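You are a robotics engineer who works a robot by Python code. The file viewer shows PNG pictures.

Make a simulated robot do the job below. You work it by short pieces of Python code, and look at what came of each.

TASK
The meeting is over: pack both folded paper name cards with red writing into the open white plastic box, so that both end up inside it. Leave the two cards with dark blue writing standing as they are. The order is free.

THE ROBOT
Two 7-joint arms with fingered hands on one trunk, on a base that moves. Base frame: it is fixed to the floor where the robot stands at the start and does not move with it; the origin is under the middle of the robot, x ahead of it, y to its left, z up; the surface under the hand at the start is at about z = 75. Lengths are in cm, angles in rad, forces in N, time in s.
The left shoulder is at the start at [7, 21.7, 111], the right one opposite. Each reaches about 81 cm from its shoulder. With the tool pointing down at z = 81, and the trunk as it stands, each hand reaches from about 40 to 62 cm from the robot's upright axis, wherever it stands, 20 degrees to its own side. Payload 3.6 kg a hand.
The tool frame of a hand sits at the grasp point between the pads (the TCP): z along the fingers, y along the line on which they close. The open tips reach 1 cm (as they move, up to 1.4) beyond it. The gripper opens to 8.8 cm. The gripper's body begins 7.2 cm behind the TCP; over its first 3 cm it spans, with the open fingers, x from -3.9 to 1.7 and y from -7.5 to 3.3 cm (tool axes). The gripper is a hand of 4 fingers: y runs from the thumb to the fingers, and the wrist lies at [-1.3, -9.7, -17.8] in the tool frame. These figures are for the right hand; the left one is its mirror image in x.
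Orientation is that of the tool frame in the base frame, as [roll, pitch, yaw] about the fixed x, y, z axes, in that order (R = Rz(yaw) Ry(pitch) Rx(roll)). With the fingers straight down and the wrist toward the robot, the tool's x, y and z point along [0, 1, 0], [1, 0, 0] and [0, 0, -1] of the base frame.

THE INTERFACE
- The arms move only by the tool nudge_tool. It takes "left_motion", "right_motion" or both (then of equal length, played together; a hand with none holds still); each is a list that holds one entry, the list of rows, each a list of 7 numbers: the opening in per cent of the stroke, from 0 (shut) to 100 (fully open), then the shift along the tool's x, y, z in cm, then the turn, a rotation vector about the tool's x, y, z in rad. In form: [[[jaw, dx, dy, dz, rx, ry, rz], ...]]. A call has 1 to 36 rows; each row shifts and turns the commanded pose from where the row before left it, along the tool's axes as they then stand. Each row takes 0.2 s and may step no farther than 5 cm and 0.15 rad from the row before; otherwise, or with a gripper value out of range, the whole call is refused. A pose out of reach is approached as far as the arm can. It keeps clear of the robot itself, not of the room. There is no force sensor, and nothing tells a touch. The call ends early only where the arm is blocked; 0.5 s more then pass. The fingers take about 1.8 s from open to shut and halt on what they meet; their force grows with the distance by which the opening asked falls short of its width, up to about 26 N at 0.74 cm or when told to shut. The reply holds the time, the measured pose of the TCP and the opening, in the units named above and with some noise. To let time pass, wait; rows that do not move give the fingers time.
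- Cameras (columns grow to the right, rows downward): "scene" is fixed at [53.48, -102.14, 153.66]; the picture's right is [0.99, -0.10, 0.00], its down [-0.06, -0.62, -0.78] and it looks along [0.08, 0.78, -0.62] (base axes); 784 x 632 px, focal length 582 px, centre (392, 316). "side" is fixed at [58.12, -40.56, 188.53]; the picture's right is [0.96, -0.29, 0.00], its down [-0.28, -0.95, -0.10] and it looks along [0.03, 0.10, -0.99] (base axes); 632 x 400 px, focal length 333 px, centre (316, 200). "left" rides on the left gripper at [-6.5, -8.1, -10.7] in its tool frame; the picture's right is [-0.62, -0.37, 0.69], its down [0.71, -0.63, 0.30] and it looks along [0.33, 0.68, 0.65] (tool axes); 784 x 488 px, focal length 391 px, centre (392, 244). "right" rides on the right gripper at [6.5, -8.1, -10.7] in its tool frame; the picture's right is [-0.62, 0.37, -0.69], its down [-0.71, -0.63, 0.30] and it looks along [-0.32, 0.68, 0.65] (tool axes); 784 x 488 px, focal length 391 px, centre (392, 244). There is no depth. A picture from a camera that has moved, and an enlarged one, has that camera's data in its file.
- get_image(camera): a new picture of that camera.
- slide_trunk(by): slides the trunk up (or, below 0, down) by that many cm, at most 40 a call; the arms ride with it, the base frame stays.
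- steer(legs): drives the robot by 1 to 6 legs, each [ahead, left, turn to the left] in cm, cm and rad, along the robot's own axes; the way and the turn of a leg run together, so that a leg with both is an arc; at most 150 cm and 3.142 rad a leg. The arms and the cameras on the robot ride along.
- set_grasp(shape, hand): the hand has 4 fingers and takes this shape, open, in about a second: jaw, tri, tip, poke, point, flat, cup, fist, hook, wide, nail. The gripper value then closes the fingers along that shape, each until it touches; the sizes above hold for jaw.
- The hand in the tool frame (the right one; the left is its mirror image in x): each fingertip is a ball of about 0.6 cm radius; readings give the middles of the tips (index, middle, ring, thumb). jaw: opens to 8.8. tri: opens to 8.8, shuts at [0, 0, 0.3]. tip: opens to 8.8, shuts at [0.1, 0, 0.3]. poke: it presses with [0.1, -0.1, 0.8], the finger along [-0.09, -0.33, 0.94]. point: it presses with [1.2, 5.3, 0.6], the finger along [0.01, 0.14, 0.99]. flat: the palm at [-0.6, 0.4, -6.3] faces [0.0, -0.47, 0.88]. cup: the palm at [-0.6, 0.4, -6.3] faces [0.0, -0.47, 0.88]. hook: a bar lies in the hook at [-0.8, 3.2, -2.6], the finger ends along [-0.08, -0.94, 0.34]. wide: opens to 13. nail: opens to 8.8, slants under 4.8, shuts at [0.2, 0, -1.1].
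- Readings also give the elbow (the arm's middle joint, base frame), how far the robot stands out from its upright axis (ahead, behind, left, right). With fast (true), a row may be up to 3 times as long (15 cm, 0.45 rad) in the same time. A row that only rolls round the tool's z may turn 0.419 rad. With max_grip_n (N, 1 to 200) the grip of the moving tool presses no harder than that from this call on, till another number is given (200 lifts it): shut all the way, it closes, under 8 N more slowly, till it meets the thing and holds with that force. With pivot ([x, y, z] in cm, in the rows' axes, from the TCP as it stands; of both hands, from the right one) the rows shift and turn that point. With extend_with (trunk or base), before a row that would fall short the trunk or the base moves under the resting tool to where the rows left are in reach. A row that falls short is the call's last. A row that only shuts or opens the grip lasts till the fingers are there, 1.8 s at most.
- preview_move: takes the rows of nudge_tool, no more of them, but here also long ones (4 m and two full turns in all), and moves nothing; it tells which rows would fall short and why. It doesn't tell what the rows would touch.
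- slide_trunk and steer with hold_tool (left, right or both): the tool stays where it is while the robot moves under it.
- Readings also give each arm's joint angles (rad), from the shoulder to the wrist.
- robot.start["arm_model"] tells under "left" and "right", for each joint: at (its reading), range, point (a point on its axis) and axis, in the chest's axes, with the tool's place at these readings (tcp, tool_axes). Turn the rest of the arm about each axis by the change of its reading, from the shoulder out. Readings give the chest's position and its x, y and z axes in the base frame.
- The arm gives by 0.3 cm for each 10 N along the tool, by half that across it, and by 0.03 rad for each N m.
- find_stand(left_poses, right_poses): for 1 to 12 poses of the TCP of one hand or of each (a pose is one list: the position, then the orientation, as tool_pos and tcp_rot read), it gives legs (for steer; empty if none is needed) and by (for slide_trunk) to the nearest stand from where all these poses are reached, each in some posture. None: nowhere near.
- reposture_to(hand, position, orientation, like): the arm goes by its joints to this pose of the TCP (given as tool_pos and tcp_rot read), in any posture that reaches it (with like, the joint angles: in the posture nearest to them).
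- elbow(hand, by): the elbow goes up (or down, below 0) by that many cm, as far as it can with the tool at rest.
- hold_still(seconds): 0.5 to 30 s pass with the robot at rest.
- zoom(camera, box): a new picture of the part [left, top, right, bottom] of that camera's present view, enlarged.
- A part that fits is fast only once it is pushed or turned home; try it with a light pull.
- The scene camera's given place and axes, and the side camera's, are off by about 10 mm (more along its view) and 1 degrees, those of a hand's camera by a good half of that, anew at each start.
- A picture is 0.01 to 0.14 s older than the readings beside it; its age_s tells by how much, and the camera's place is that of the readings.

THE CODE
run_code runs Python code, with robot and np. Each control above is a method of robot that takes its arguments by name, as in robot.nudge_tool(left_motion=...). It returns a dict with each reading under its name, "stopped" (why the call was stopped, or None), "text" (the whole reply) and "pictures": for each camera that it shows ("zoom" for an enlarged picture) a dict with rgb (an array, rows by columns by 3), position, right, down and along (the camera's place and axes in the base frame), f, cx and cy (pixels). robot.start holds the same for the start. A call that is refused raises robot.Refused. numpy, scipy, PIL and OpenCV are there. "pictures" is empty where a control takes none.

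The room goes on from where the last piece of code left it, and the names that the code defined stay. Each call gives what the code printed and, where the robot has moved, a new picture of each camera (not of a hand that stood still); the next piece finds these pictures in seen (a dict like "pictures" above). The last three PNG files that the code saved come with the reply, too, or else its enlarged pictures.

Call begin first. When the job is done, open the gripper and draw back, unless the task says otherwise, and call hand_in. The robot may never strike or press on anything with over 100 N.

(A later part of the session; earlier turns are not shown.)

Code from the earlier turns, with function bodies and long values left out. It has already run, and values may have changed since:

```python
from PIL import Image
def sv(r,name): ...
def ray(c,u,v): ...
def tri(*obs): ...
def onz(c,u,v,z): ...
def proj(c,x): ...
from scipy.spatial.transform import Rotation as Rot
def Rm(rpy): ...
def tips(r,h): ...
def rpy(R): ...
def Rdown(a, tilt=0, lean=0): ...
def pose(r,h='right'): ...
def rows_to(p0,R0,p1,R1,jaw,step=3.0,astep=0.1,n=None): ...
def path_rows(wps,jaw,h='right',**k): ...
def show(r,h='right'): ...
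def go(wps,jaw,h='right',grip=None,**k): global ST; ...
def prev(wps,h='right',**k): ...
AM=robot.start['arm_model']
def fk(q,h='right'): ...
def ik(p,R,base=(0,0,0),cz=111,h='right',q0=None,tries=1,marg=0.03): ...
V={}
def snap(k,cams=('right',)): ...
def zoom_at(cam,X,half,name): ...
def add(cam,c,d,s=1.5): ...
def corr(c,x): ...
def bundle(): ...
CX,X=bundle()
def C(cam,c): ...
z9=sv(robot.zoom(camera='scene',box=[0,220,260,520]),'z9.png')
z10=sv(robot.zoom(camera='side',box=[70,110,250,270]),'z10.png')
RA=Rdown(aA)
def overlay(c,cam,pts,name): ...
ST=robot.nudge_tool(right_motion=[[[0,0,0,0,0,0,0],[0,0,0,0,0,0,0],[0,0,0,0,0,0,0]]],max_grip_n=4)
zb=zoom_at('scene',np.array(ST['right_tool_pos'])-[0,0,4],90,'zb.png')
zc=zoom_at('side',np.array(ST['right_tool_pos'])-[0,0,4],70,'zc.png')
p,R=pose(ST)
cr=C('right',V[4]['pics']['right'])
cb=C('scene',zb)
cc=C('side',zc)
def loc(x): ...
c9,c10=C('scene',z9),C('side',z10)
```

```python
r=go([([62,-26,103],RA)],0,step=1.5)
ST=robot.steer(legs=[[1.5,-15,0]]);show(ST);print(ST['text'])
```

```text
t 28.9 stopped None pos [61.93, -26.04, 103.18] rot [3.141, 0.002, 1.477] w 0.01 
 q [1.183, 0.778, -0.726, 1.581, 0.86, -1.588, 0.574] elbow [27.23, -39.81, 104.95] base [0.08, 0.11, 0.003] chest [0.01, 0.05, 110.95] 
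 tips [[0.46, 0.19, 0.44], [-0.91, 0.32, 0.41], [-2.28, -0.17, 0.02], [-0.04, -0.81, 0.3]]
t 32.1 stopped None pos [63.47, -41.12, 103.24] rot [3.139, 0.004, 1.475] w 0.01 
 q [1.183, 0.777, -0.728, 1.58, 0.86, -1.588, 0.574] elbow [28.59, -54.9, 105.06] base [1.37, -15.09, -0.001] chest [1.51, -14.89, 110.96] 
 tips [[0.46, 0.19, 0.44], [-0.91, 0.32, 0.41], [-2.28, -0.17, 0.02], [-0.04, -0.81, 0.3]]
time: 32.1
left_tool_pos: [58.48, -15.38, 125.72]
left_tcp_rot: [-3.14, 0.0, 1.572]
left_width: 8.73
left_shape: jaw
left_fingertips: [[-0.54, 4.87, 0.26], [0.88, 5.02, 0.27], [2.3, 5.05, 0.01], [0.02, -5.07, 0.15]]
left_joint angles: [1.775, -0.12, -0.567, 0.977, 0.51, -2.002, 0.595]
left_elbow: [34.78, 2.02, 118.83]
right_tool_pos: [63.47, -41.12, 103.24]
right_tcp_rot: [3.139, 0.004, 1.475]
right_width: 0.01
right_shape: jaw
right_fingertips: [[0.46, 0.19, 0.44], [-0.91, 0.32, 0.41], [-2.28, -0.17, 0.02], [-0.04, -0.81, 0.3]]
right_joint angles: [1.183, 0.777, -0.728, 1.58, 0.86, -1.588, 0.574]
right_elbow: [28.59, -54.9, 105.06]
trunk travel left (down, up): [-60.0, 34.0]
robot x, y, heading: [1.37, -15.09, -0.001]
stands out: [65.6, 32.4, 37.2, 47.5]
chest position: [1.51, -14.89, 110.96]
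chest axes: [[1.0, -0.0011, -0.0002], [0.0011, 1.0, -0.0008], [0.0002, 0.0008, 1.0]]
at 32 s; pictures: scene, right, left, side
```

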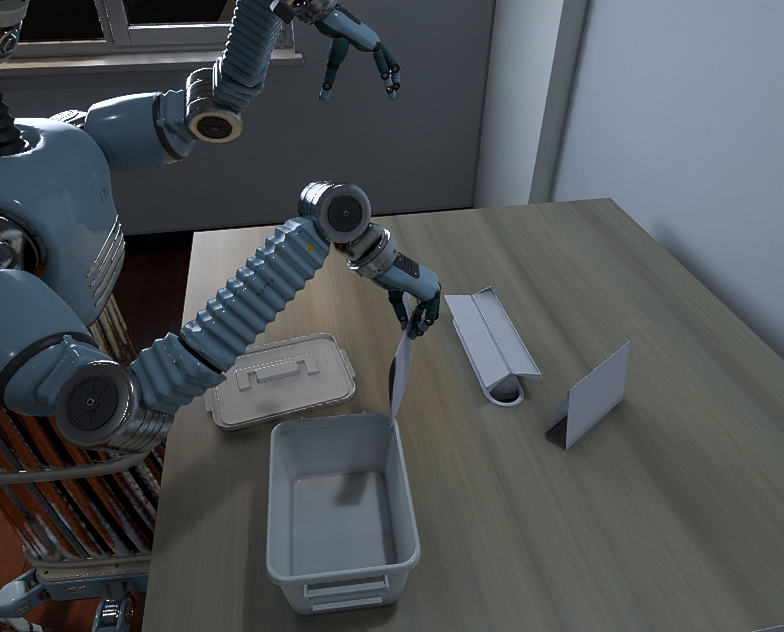

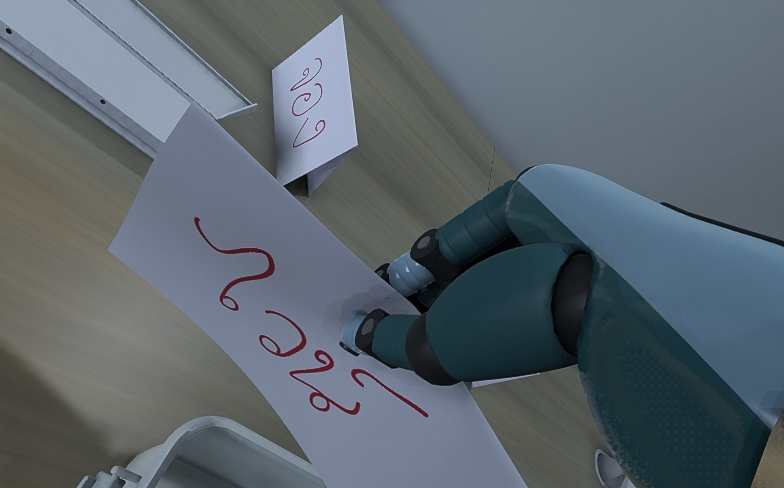

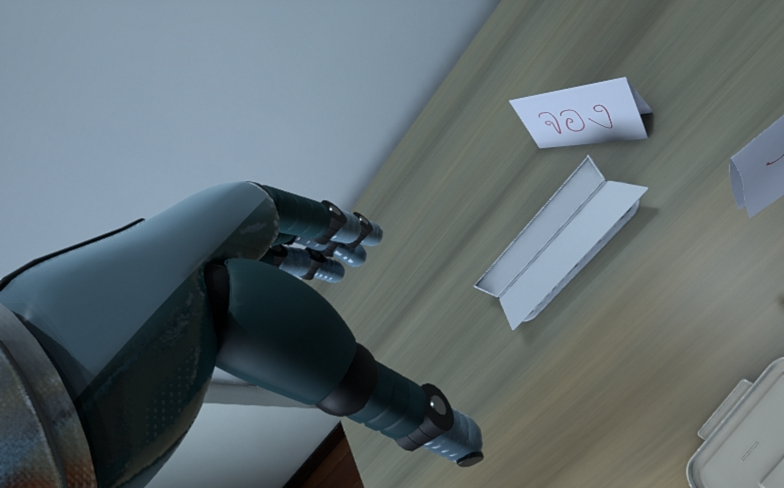

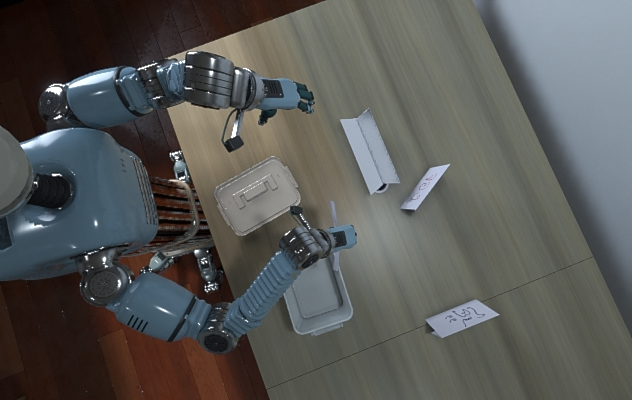

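```python
eb=np.array([-0.2,-1.7,10.5])
def lay(bx,by,bz,ph,a=0.125,eb=eb):
    R=Rot.from_rotvec([0,ph,0]).as_matrix()@Rdown(a)
    return np.array([bx,by,bz])-R@eb,R
W=[lay(52,-54.4,91.5,0.0),lay(49.5,-54.4,89.5,0.35),lay(48.5,-54.4,84,0.5),lay(47,-54.4,76.4,0.62)]
for w in W: print(w[0].round(1))
prev(W)
r=go(W[:2],0,step=2,astep=0.07)
snap(5)
zb=zoom_at('scene',[52,-54,88],130,'zb.png')
zc=zoom_at('side',[52,-54,88],85,'zc.png')
```

```text
[ 53.7 -54.  102. ]
[ 54.7 -54.   98.8]
[ 55.  -54.   92.4]
[ 54.5 -54.   84. ]
every row is in reach
right fingertips at the last pose, as now bent (base frame): [[54.3, -53.5, 83.5], [54.5, -54.8, 83.3], [54.5, -56.3, 83.8], [53.5, -54.1, 84.2]]
t 35.5 stopped None pos [54.69, -54.09, 98.73] rot [-2.793, -0.044, 1.689] w 0.01 
 q [1.028, 1.056, -0.585, 1.48, 1.25, -1.73, 0.108] elbow [22.65, -60.23, 105.31] base [1.37, -15.09, -0.001] chest [1.58, -15.03, 111.07] 
 tips [[0.46, 0.19, 0.44], [-0.87, 0.22, 0.34], [-2.28, -0.17, 0.02], [-0.04, -0.85, 0.31]]
at 36 s; pictures: scene, right, side, zb.png, zc.png
```

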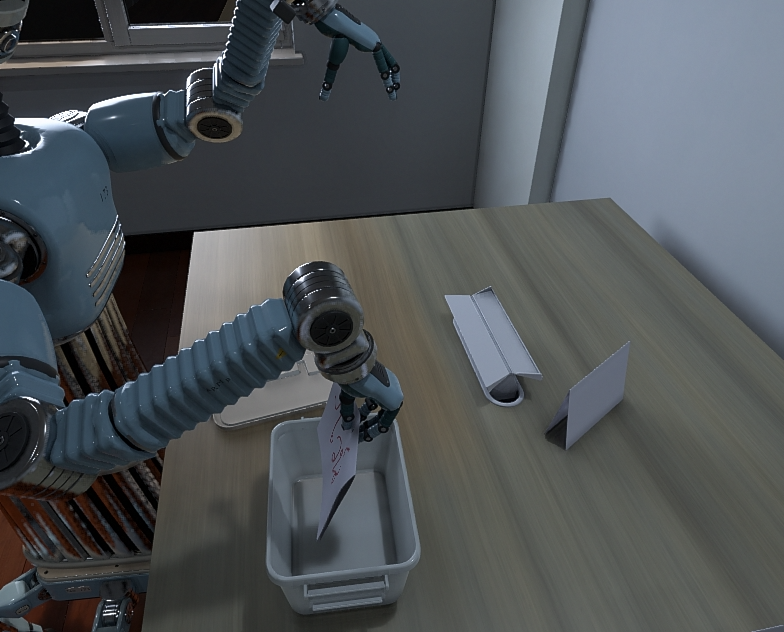

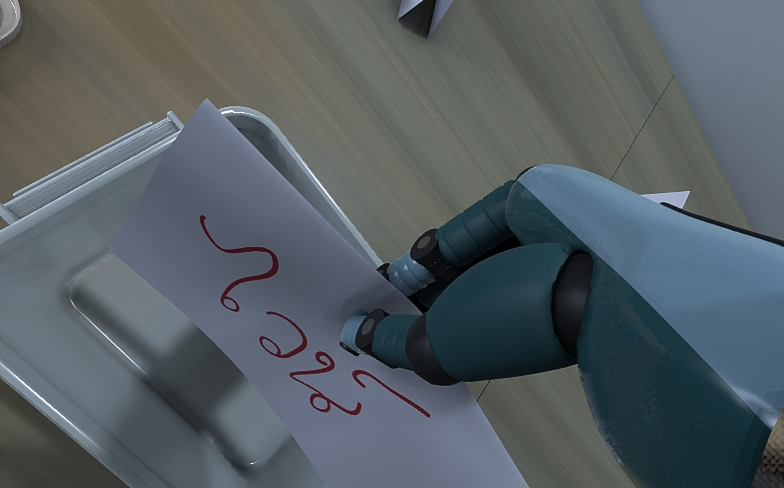

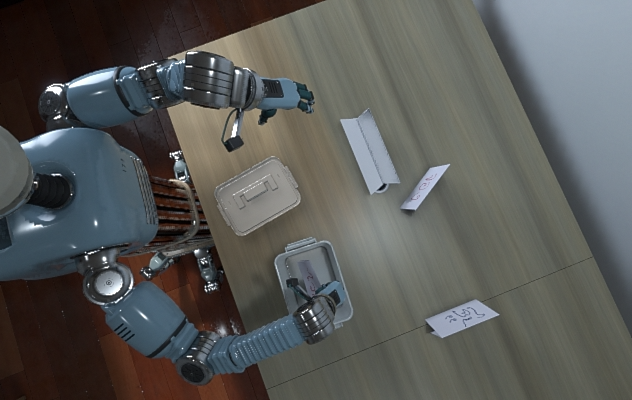

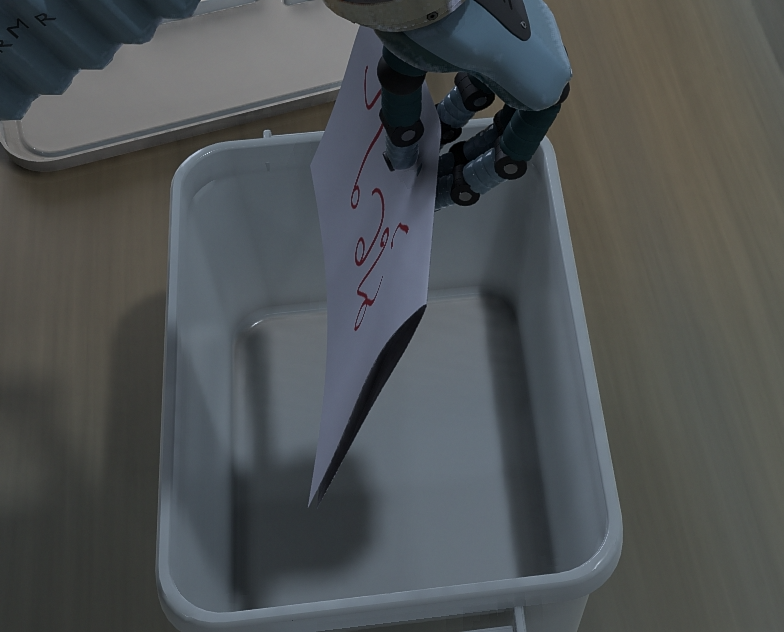

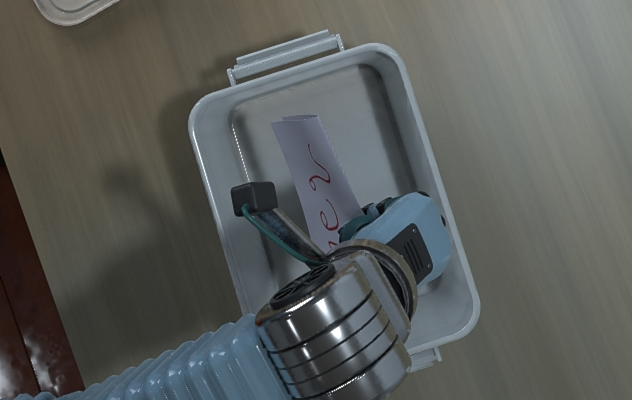

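```python
p,R=pose(ST)
cr=C('right',V[5]['pics']['right']);cb=C('scene',zb);cc=C('side',zc)
for n,o in dict(rf=[(cr,207,98),(cc,317,115)],bf=[(cr,110,251),(cc,272,123),(cb,311,166)]).items():
    x,e=tri(*o);print(n,x,e,loc(x))
print('hinge',proj(cr,X['xfr']),proj(cr,X['xfl']))
print('bn pred',proj(cb,p+R@[-9.14,-2.82,10.54]),p+R@[-9.14,-2.82,10.54])
r=go([lay(49,-54.4,84,0.5),lay(48.2,-54.4,80,0.58)],0,step=1.5,astep=0.06)
zb=zoom_at('scene',[52,-54,88],130,'zb.png')
zc=zoom_at('side',[52,-54,88],85,'zc.png')
```

```text
rf [ 53.95 -45.64 101.33] [0.06 0.06] [ 8.58 -0.51 -2.18]
bf [ 49.73 -45.91  89.03] [0.07 0.06 0.09] [ 8.27 -0.28 10.82]
hinge [170.46931409 114.10569128] [ -5.36274296 209.76143281]
bn pred [315.36635719 503.70233216] [ 49.51345787 -63.5039489   89.39380283]
t 37.8 stopped None pos [55.48, -53.79, 87.92] rot [-2.565, -0.069, 1.675] w 0.01 
 q [0.984, 0.894, -0.705, 1.215, 1.162, -1.716, 0.021] elbow [25.61, -57.15, 102.51] base [1.37, -15.09, -0.001] chest [1.61, -15.03, 111.07] 
 tips [[0.46, 0.19, 0.44], [-0.87, 0.22, 0.34], [-2.28, -0.17, 0.02], [-0.04, -0.85, 0.31]]
at 38 s; pictures: scene, right, side, zb.png, zc.png
```

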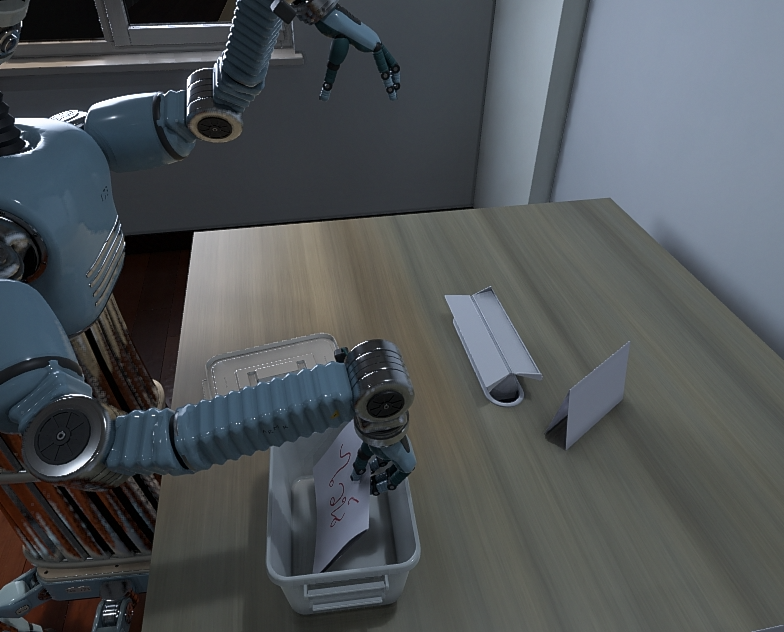

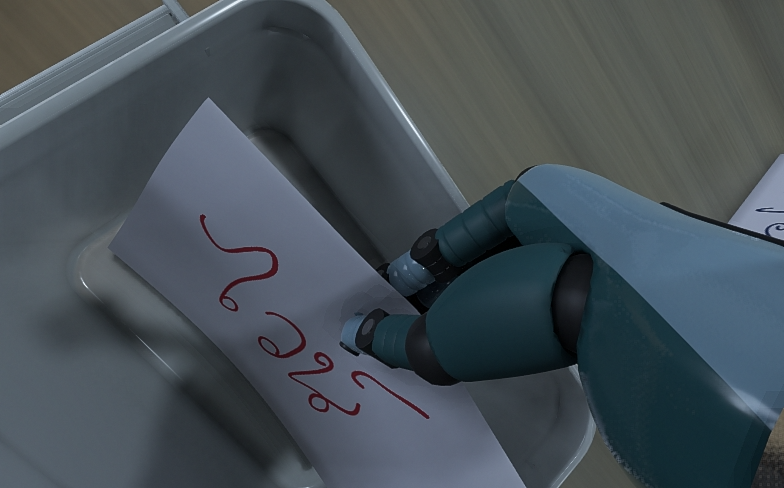

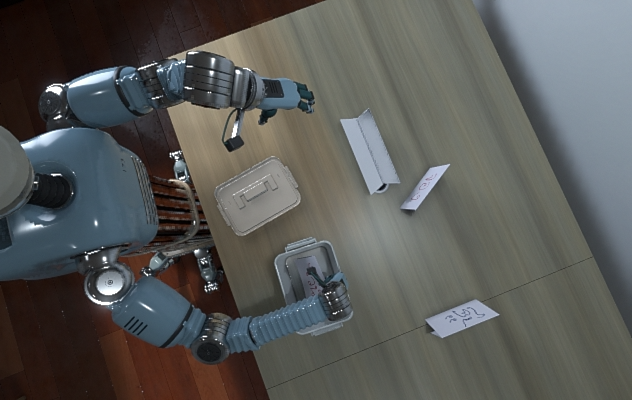

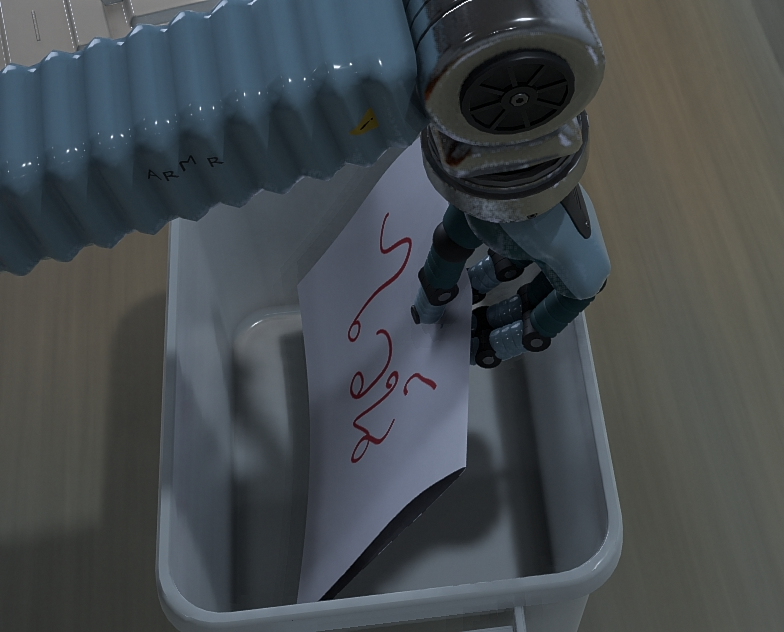

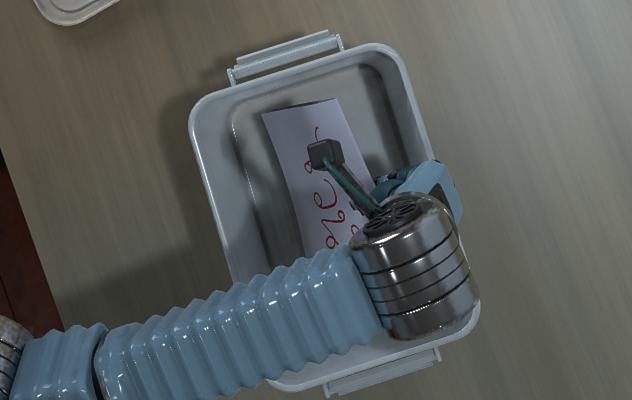

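```python
p,R=pose(ST)
x,e=tri((C('scene',zb),606,275),(C('side',zc),461,195));print('knuckle',x,e,loc(x))
r=go([lay(46.3,-54.3,79,0.6),lay(46.3,-54.3,76.3,0.6)],0,step=1.0,astep=0.06)
zb=zoom_at('scene',[52,-54,86],130,'zb.png')
zc=zoom_at('side',[52,-54,88],85,'zc.png')
```

```text
knuckle [ 62.37 -55.36  91.34] [0.18 0.18] [-2.04  3.66 -6.64]
t 39.4 stopped None pos [53.45, -53.99, 83.86] rot [-2.548, -0.073, 1.673] w 0.01 
 q [0.878, 0.953, -0.726, 1.283, 1.204, -1.632, 0.044] elbow [23.36, -58.4, 101.45] base [1.37, -15.09, -0.001] chest [1.58, -15.04, 111.07] 
 tips [[0.46, 0.19, 0.44], [-0.89, 0.34, 0.41], [-2.28, -0.17, 0.02], [-0.04, -0.85, 0.31]]
at 39 s; pictures: scene, right, side, zb.png, zc.png
```

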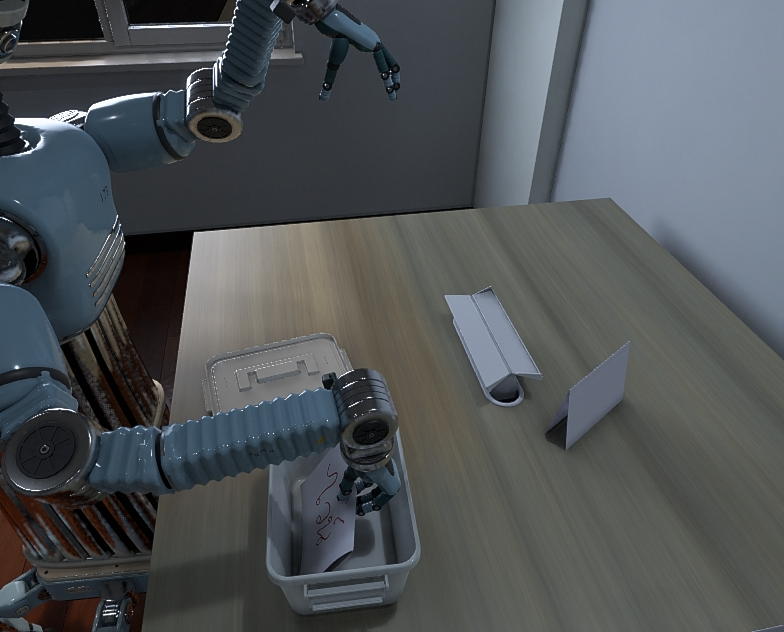

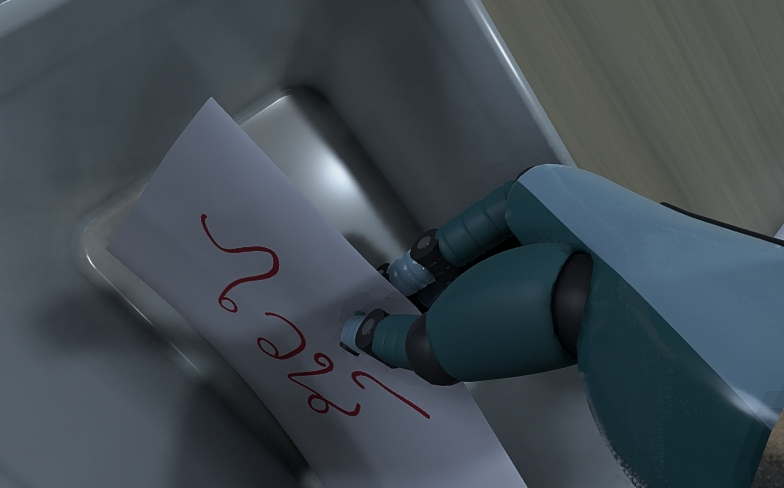

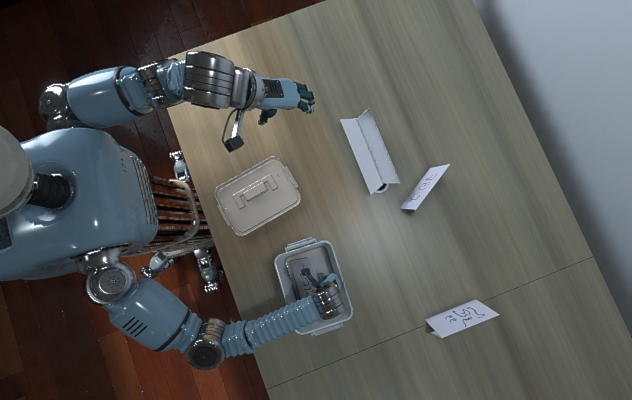

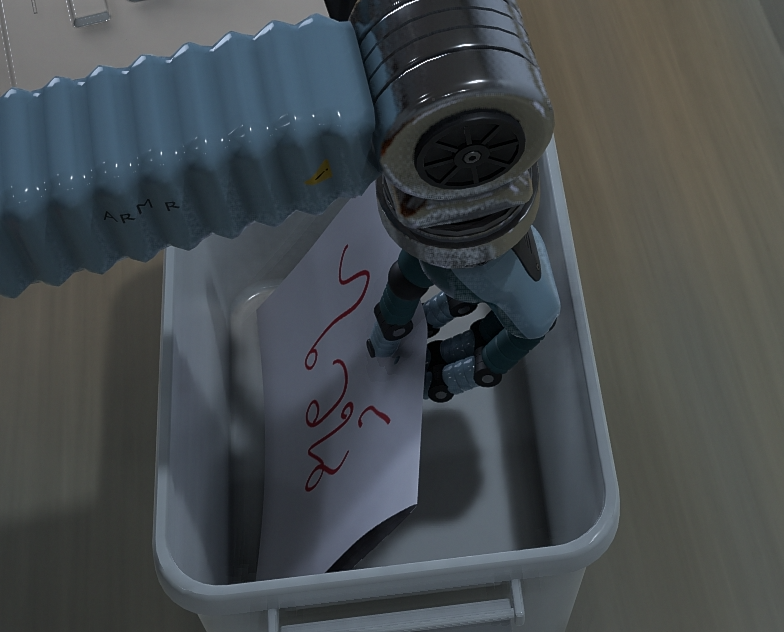

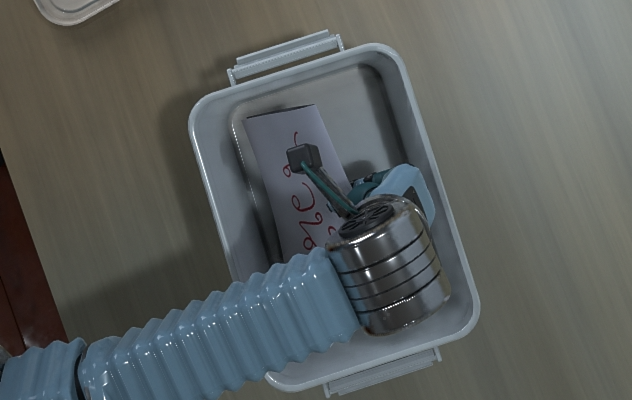

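```python
ST=robot.nudge_tool(right_motion=[[[12,0,0,0,0,0,0],[22,0,0,0,0,0,0],[35,0,0,0,0,0,0],[35,0,0,0,0,0,0],[35,0,0,0,0,0,0]]]);show(ST)
zb=zoom_at('scene',[52,-54,86],130,'zb.png')
```

```text
t 41.7 stopped None pos [53.47, -53.98, 83.88] rot [-2.548, -0.073, 1.673] w 3.15 
 q [0.878, 0.953, -0.726, 1.283, 1.204, -1.632, 0.044] elbow [23.43, -58.38, 101.39] base [1.37, -15.09, -0.001] chest [1.59, -15.03, 111.07] 
 tips [[0.54, 2.13, 0.43], [-0.89, 2.12, 0.27], [-2.44, 2.23, 0.1], [-0.01, -2.21, 0.17]]
at 42 s; pictures: scene, right, side, zb.png
```

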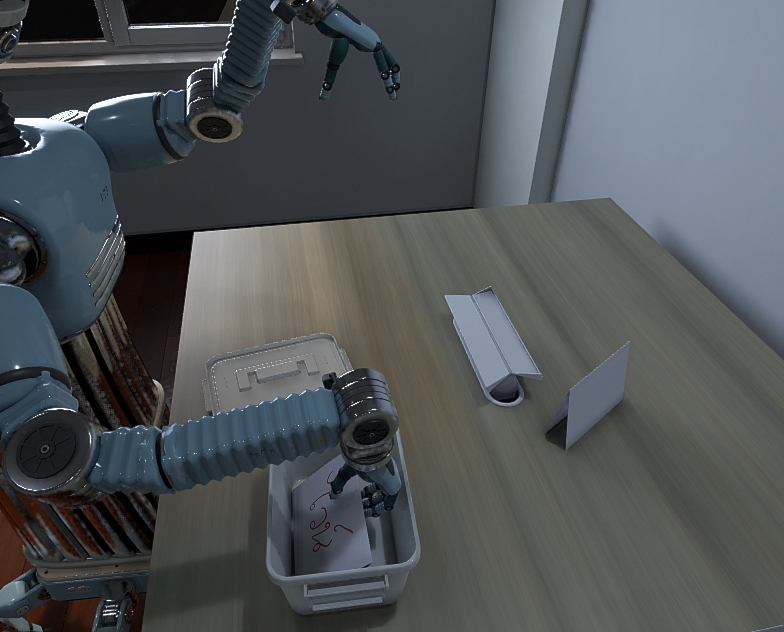

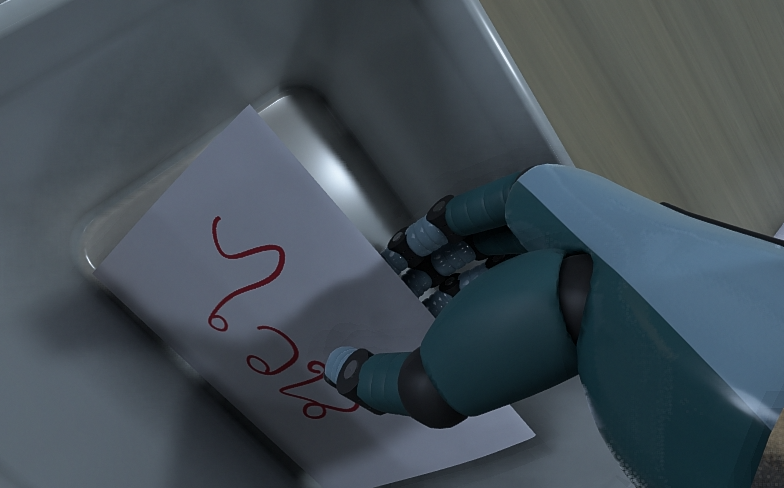

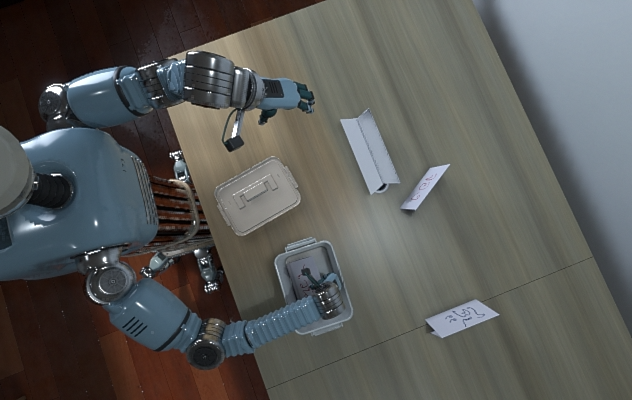

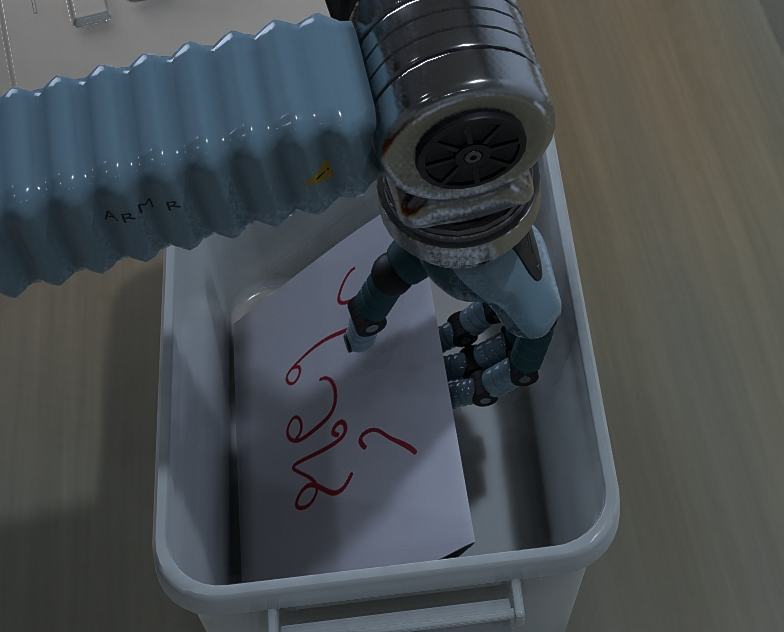

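```python
def Rl(ph,a=0.125): return Rot.from_rotvec([0,ph,0]).as_matrix()@Rdown(a)
r=go([([54.4,-54,84.3],Rl(0.35)),([55.2,-54,85],Rl(0.12))],35,step=0.5,astep=0.05)
zb=zoom_at('scene',[52,-54,86],130,'zb.png')
```

```text
t 44.2 stopped None pos [55.25, -54.01, 85.14] rot [-3.021, -0.016, 1.695] w 3.15 
 q [0.559, 1.236, -0.569, 1.676, 1.22, -1.094, 0.173] elbow [16.24, -62.25, 103.44] base [1.37, -15.09, -0.001] chest [1.57, -15.03, 111.07] 
 tips [[0.54, 2.13, 0.43], [-0.89, 2.12, 0.27], [-2.44, 2.23, 0.1], [-0.01, -2.21, 0.17]]
at 44 s; pictures: scene, right, side, zb.png
```

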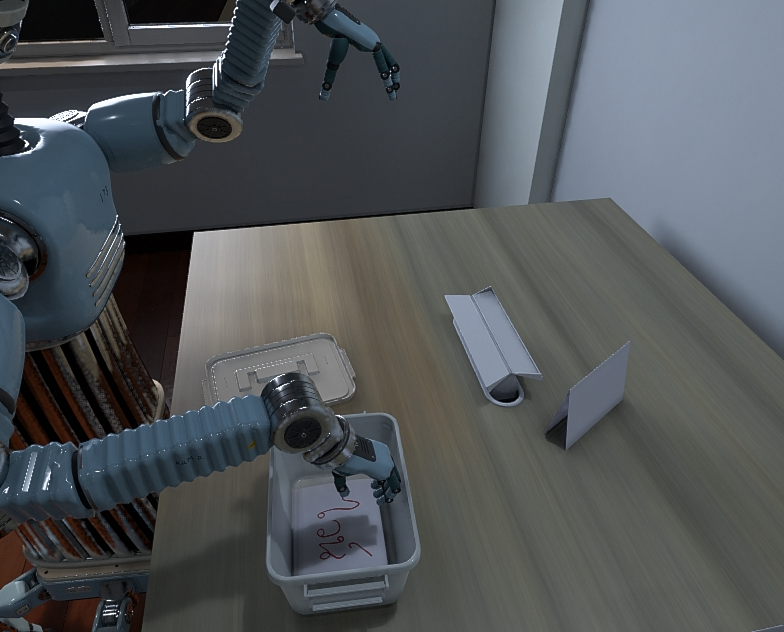

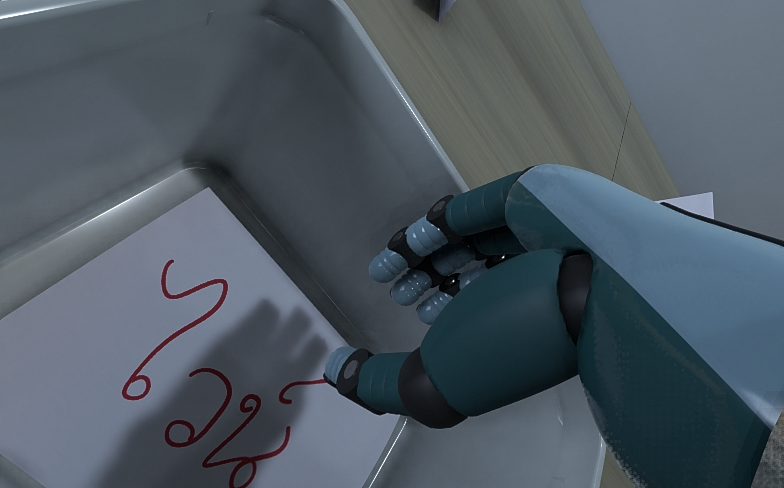

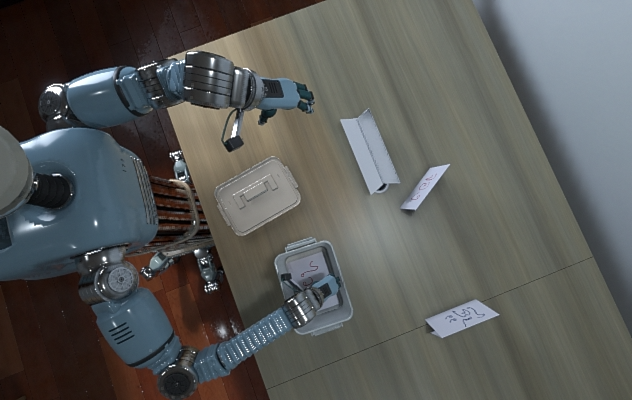

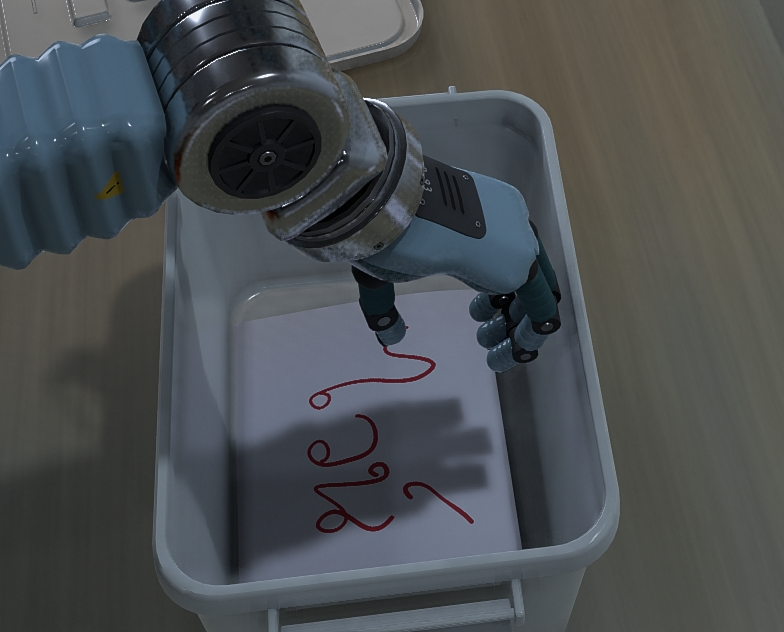

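```python
r=go([([54.6,-54,90],Rl(0.12)),([54,-50,103],Rl(0.0))],35,step=2,astep=0.05)
cB=(X['Brf']+X['Brn'])/2;dB=X['Brf']-X['Brn'];uB=dB/np.linalg.norm(dB);aB=np.arctan2(dB[1],dB[0])-np.pi/2
print(cB,aB,Rdown(aB,0.5)[:,2])
for base in [(1.5,-15,0.8),(1.5,-20,1.0),(3,-25,0.8),(3,-25,1.0),(3,-25,1.2),(3,-30,1.0)]:
    Rb=Rot.from_rotvec([0,0,base[2]]).as_matrix();sh=np.array([base[0],base[1],111])+Rb@[7,-21.72,0]
    out=[]
    for t in (0.3,0.45,0.6,0.75):
        R=Rdown(aB,t);g=cB-uB*1.5+[0,0,-2.4];w=g+R@[-1.3,-9.7,-17.8]
        out.append(round(np.linalg.norm(w-sh),1))
    print(base,sh.round(1),out)
print(np.linalg.norm(np.array(AM['right']['point'][3])-AM['right']['point'][1]),np.linalg.norm(np.array(AM['right']['point'][5])-AM['right']['point'][3]))
```

```text
t 46.8 stopped None pos [54.04, -50.02, 103.0] rot [-3.141, 0.006, 1.698] w 3.15 
 q [0.84, 1.25, -0.426, 1.868, 1.271, -1.433, 0.3] elbow [17.82, -62.83, 106.35] base [1.37, -15.09, -0.001] chest [1.61, -15.03, 111.07] 
 tips [[0.54, 2.13, 0.43], [-0.89, 2.12, 0.27], [-2.44, 2.23, 0.1], [-0.01, -2.21, 0.17]]
[ 96.36691735 -35.95408033  87.9276106 ] -0.9563689642663031 [ 0.39174038  0.27638437 -0.87758256]
(1.5, -15, 0.8) [ 22.  -25.1 111. ] [np.float64(63.4), np.float64(61.8), np.float64(60.5), np.float64(59.5)]
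(1.5, -20, 1.0) [ 23.6 -25.8 111. ] [np.float64(61.7), np.float64(60.1), np.float64(58.8), np.float64(57.9)]
(3, -25, 0.8) [ 23.5 -35.1 111. ] [np.float64(61.5), np.float64(59.7), np.float64(58.2), np.float64(57.0)]
(3, -25, 1.0) [ 25.1 -30.8 111. ] [np.float64(59.9), np.float64(58.2), np.float64(56.8), np.float64(55.7)]
(3, -25, 1.2) [ 25.8 -26.3 111. ] [np.float64(59.5), np.float64(57.9), np.float64(56.6), np.float64(55.7)]
(3, -30, 1.0) [ 25.1 -35.8 111. ] [np.float64(59.9), np.float64(58.1), np.float64(56.6), np.float64(55.4)]
27.868349430850763 32.409989200862135
at 47 s; pictures: scene, right, side
```

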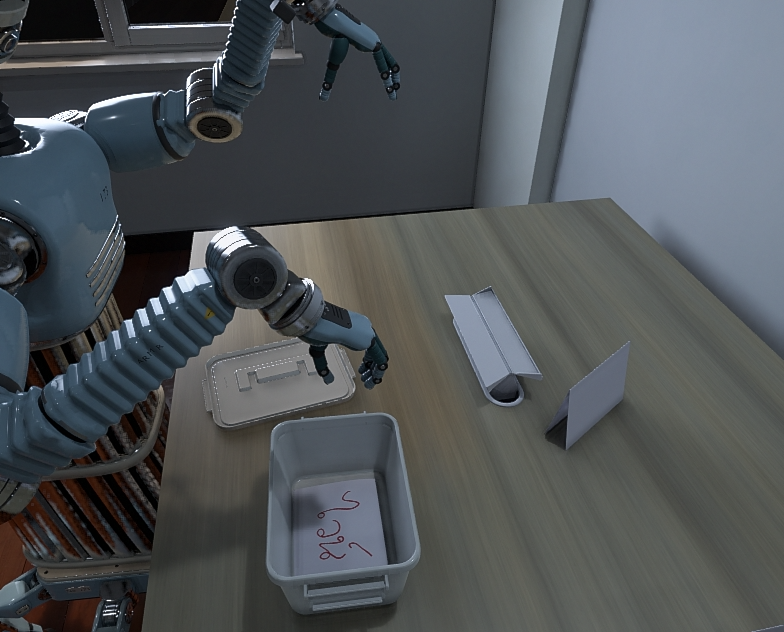

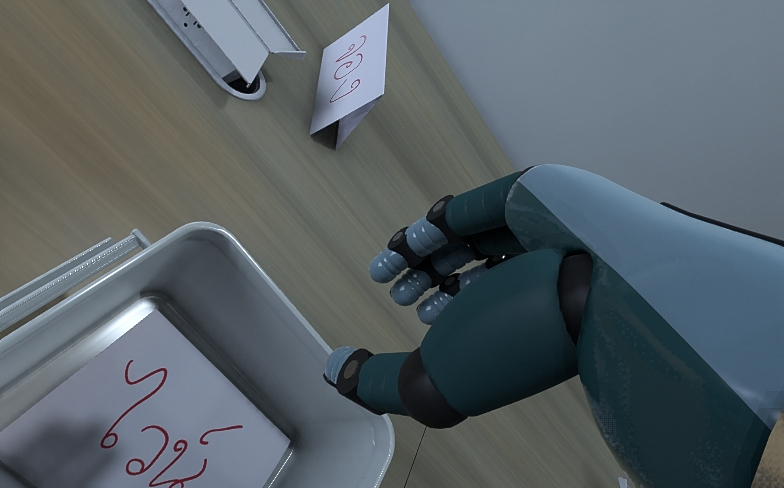

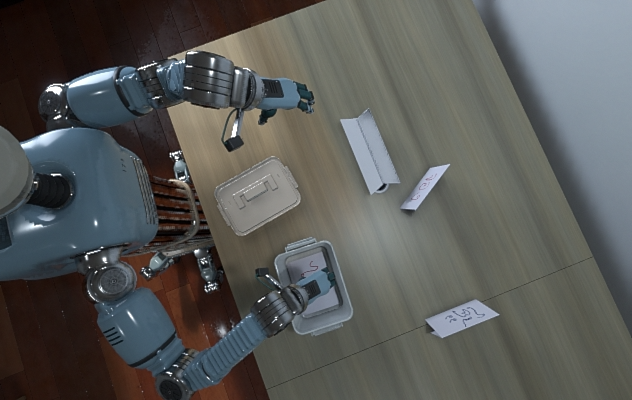

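```python
ST=robot.steer(legs=[[1.0,-10,0],[0,0,0.55]]);show(ST);print(ST['stopped'],ST['stands out'])
z12=sv(robot.zoom(camera='side',box=[60,130,280,330]),'z12.png')
z11=sv(robot.zoom(camera='scene',box=[0,260,330,632]),'z11.png')
```

```text
t 49.9 stopped stopped in leg 1: the robot was blocked (the scanner: something stands in the base's way); the commanded pose is now the measured one pos [54.38, -52.95, 103.03] rot [-3.141, 0.006, 1.698] w 3.15 
 q [0.836, 1.253, -0.424, 1.868, 1.272, -1.431, 0.3] elbow [17.99, -65.66, 106.59] base [1.69, -18.1, -0.0] chest [1.8, -18.07, 110.93] 
 tips [[0.54, 2.13, 0.43], [-0.89, 2.12, 0.27], [-2.44, 2.23, 0.1], [-0.01, -2.21, 0.17]]
stopped in leg 1: the robot was blocked (the scanner: something stands in the base's way); the commanded pose is now the measured one [63.4, 34.0, 37.3, 54.9]
at 50 s; pictures: scene, right, left, side, z12.png, z11.png
```

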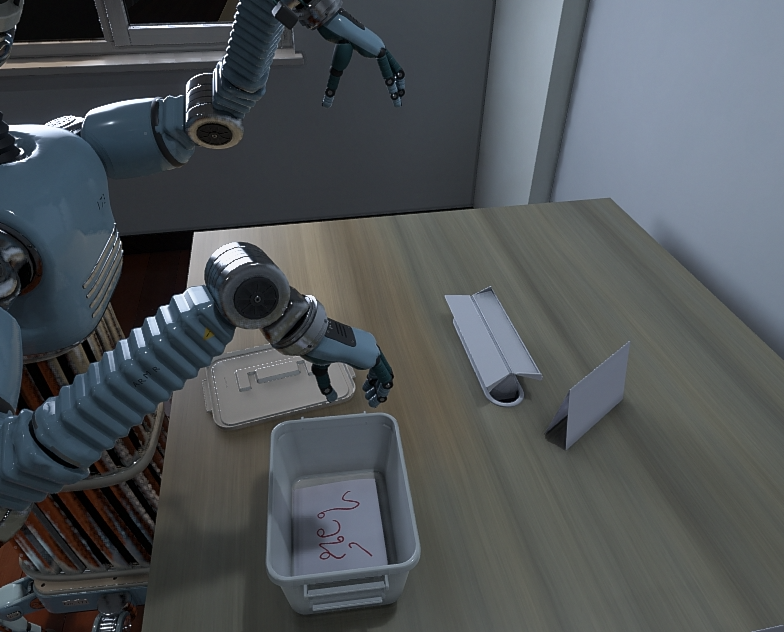

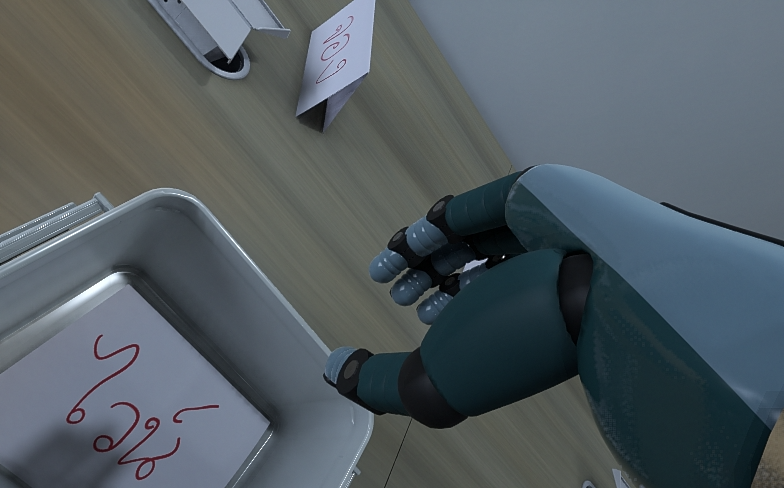

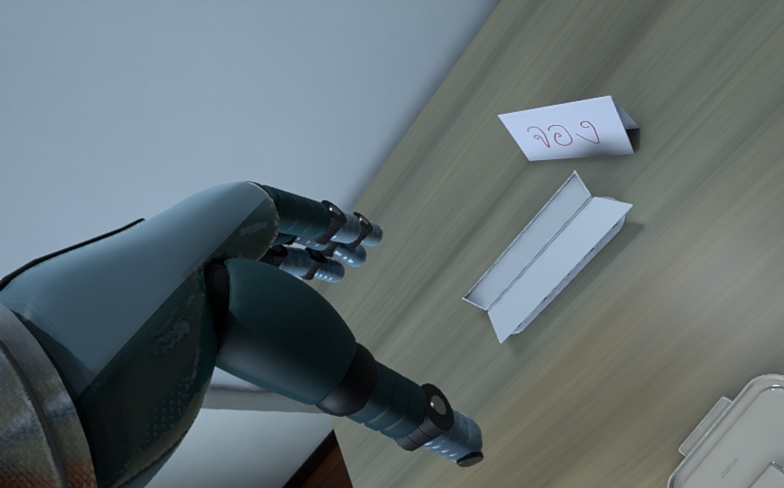

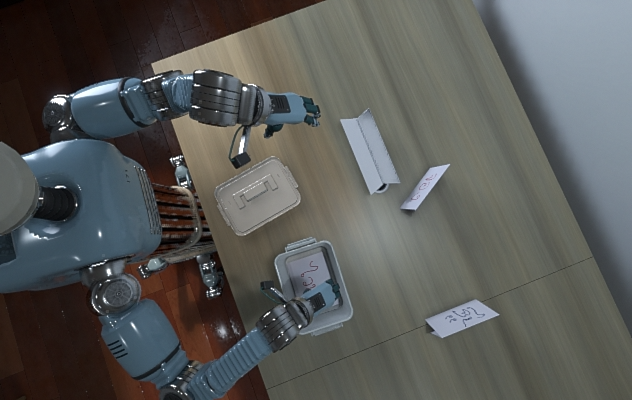

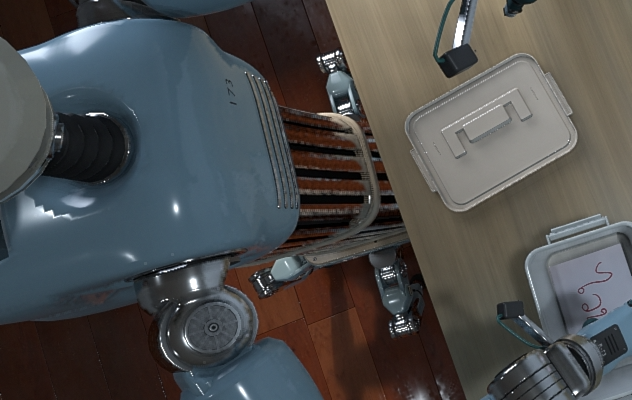

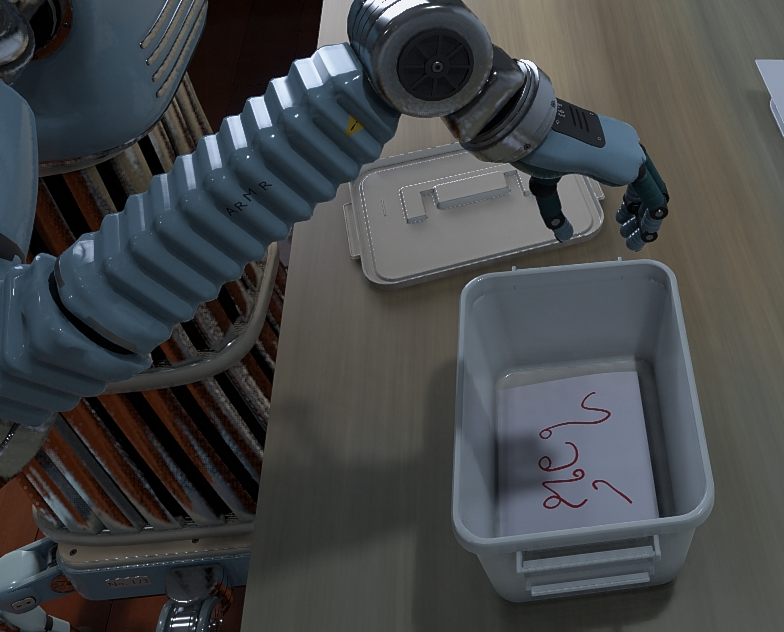

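```python
base=ST['robot x, y, heading']
for p,a in [([12,-72,95],0.0),([8,-75,90],0.0),([8,-75,90],-0.3),([5,-78,85],-0.3)]:
    print(p,a,ik(p,Rdown(a),base=base))
W=[([35,-68,102],Rdown(0)),([10,-76,97],Rdown(-0.1))]
prev(W)
```

```text
[12, -72, 95] 0.0 (np.float64(6.34), array([ 2.34,  2.54, -1.44,  1.9 ,  1.57, -1.98, -0.63]), array([ -6.8, -58. ,  96.6]))
[8, -75, 90] 0.0 (np.float64(5.92), array([ 0.93,  2.54, -1.81,  1.69,  2.83, -1.  , -1.53]), array([ -8.6, -57.9, 123.2]))
[8, -75, 90] -0.3 (np.float64(7.61), array([ 0.84,  2.54, -1.8 ,  1.76,  2.83, -0.8 , -1.26]), array([ -7.6, -57.9, 124.6]))
[5, -78, 85] -0.3 (np.float64(4.92), array([ 0.96,  2.54, -1.95,  1.7 ,  2.83, -0.71, -1.39]), array([ -9.4, -57.8, 122.2]))
every row is in reach
right fingertips at the last pose, as now bent (base frame): [[12.1, -75.7, 96.7], [12.0, -77.1, 96.7], [11.9, -78.6, 96.9], [7.8, -75.8, 96.8]]
at 50 s; pictures: scene, side
```

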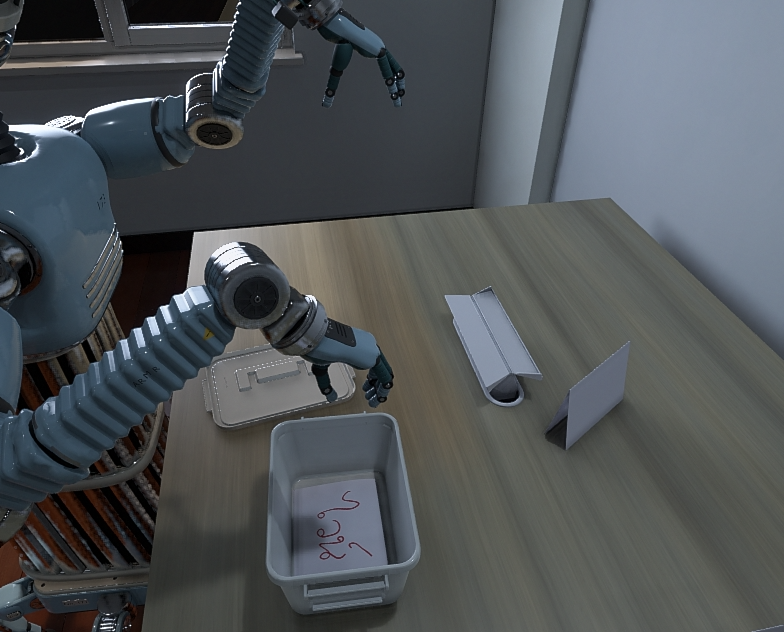

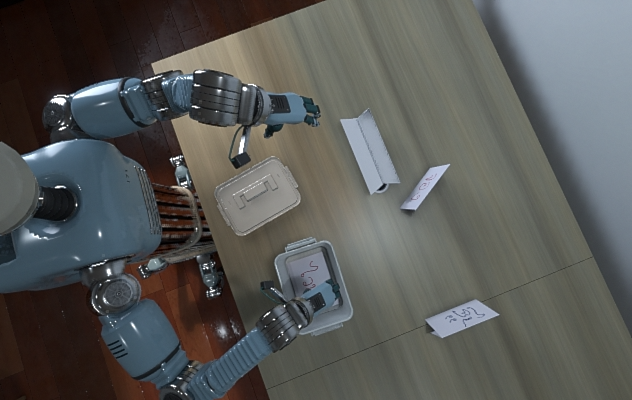

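```python
r=go([([35,-66,103],Rdown(0)),([12,-73,97],Rdown(-0.1))],35,step=3)
snap(6)
im=V[6]['pics']['right']['rgb'].astype(float)/255
Image.fromarray((255*im**0.5).astype(np.uint8)).save('g.png')
```

```text
t 54.2 stopped None pos [11.95, -72.96, 96.9] rot [-3.141, -0.002, 1.471] w 3.16 
 q [-0.796, 0.337, 1.801, 2.129, 1.562, -1.831, -0.62] elbow [-9.69, -51.3, 93.7] base [1.69, -18.1, -0.0] chest [1.72, -17.93, 111.06] 
 tips [[0.54, 2.13, 0.43], [-0.89, 2.12, 0.27], [-2.44, 2.23, 0.1], [-0.01, -2.21, 0.17]]
at 54 s; pictures: scene, right, side, g.png
```

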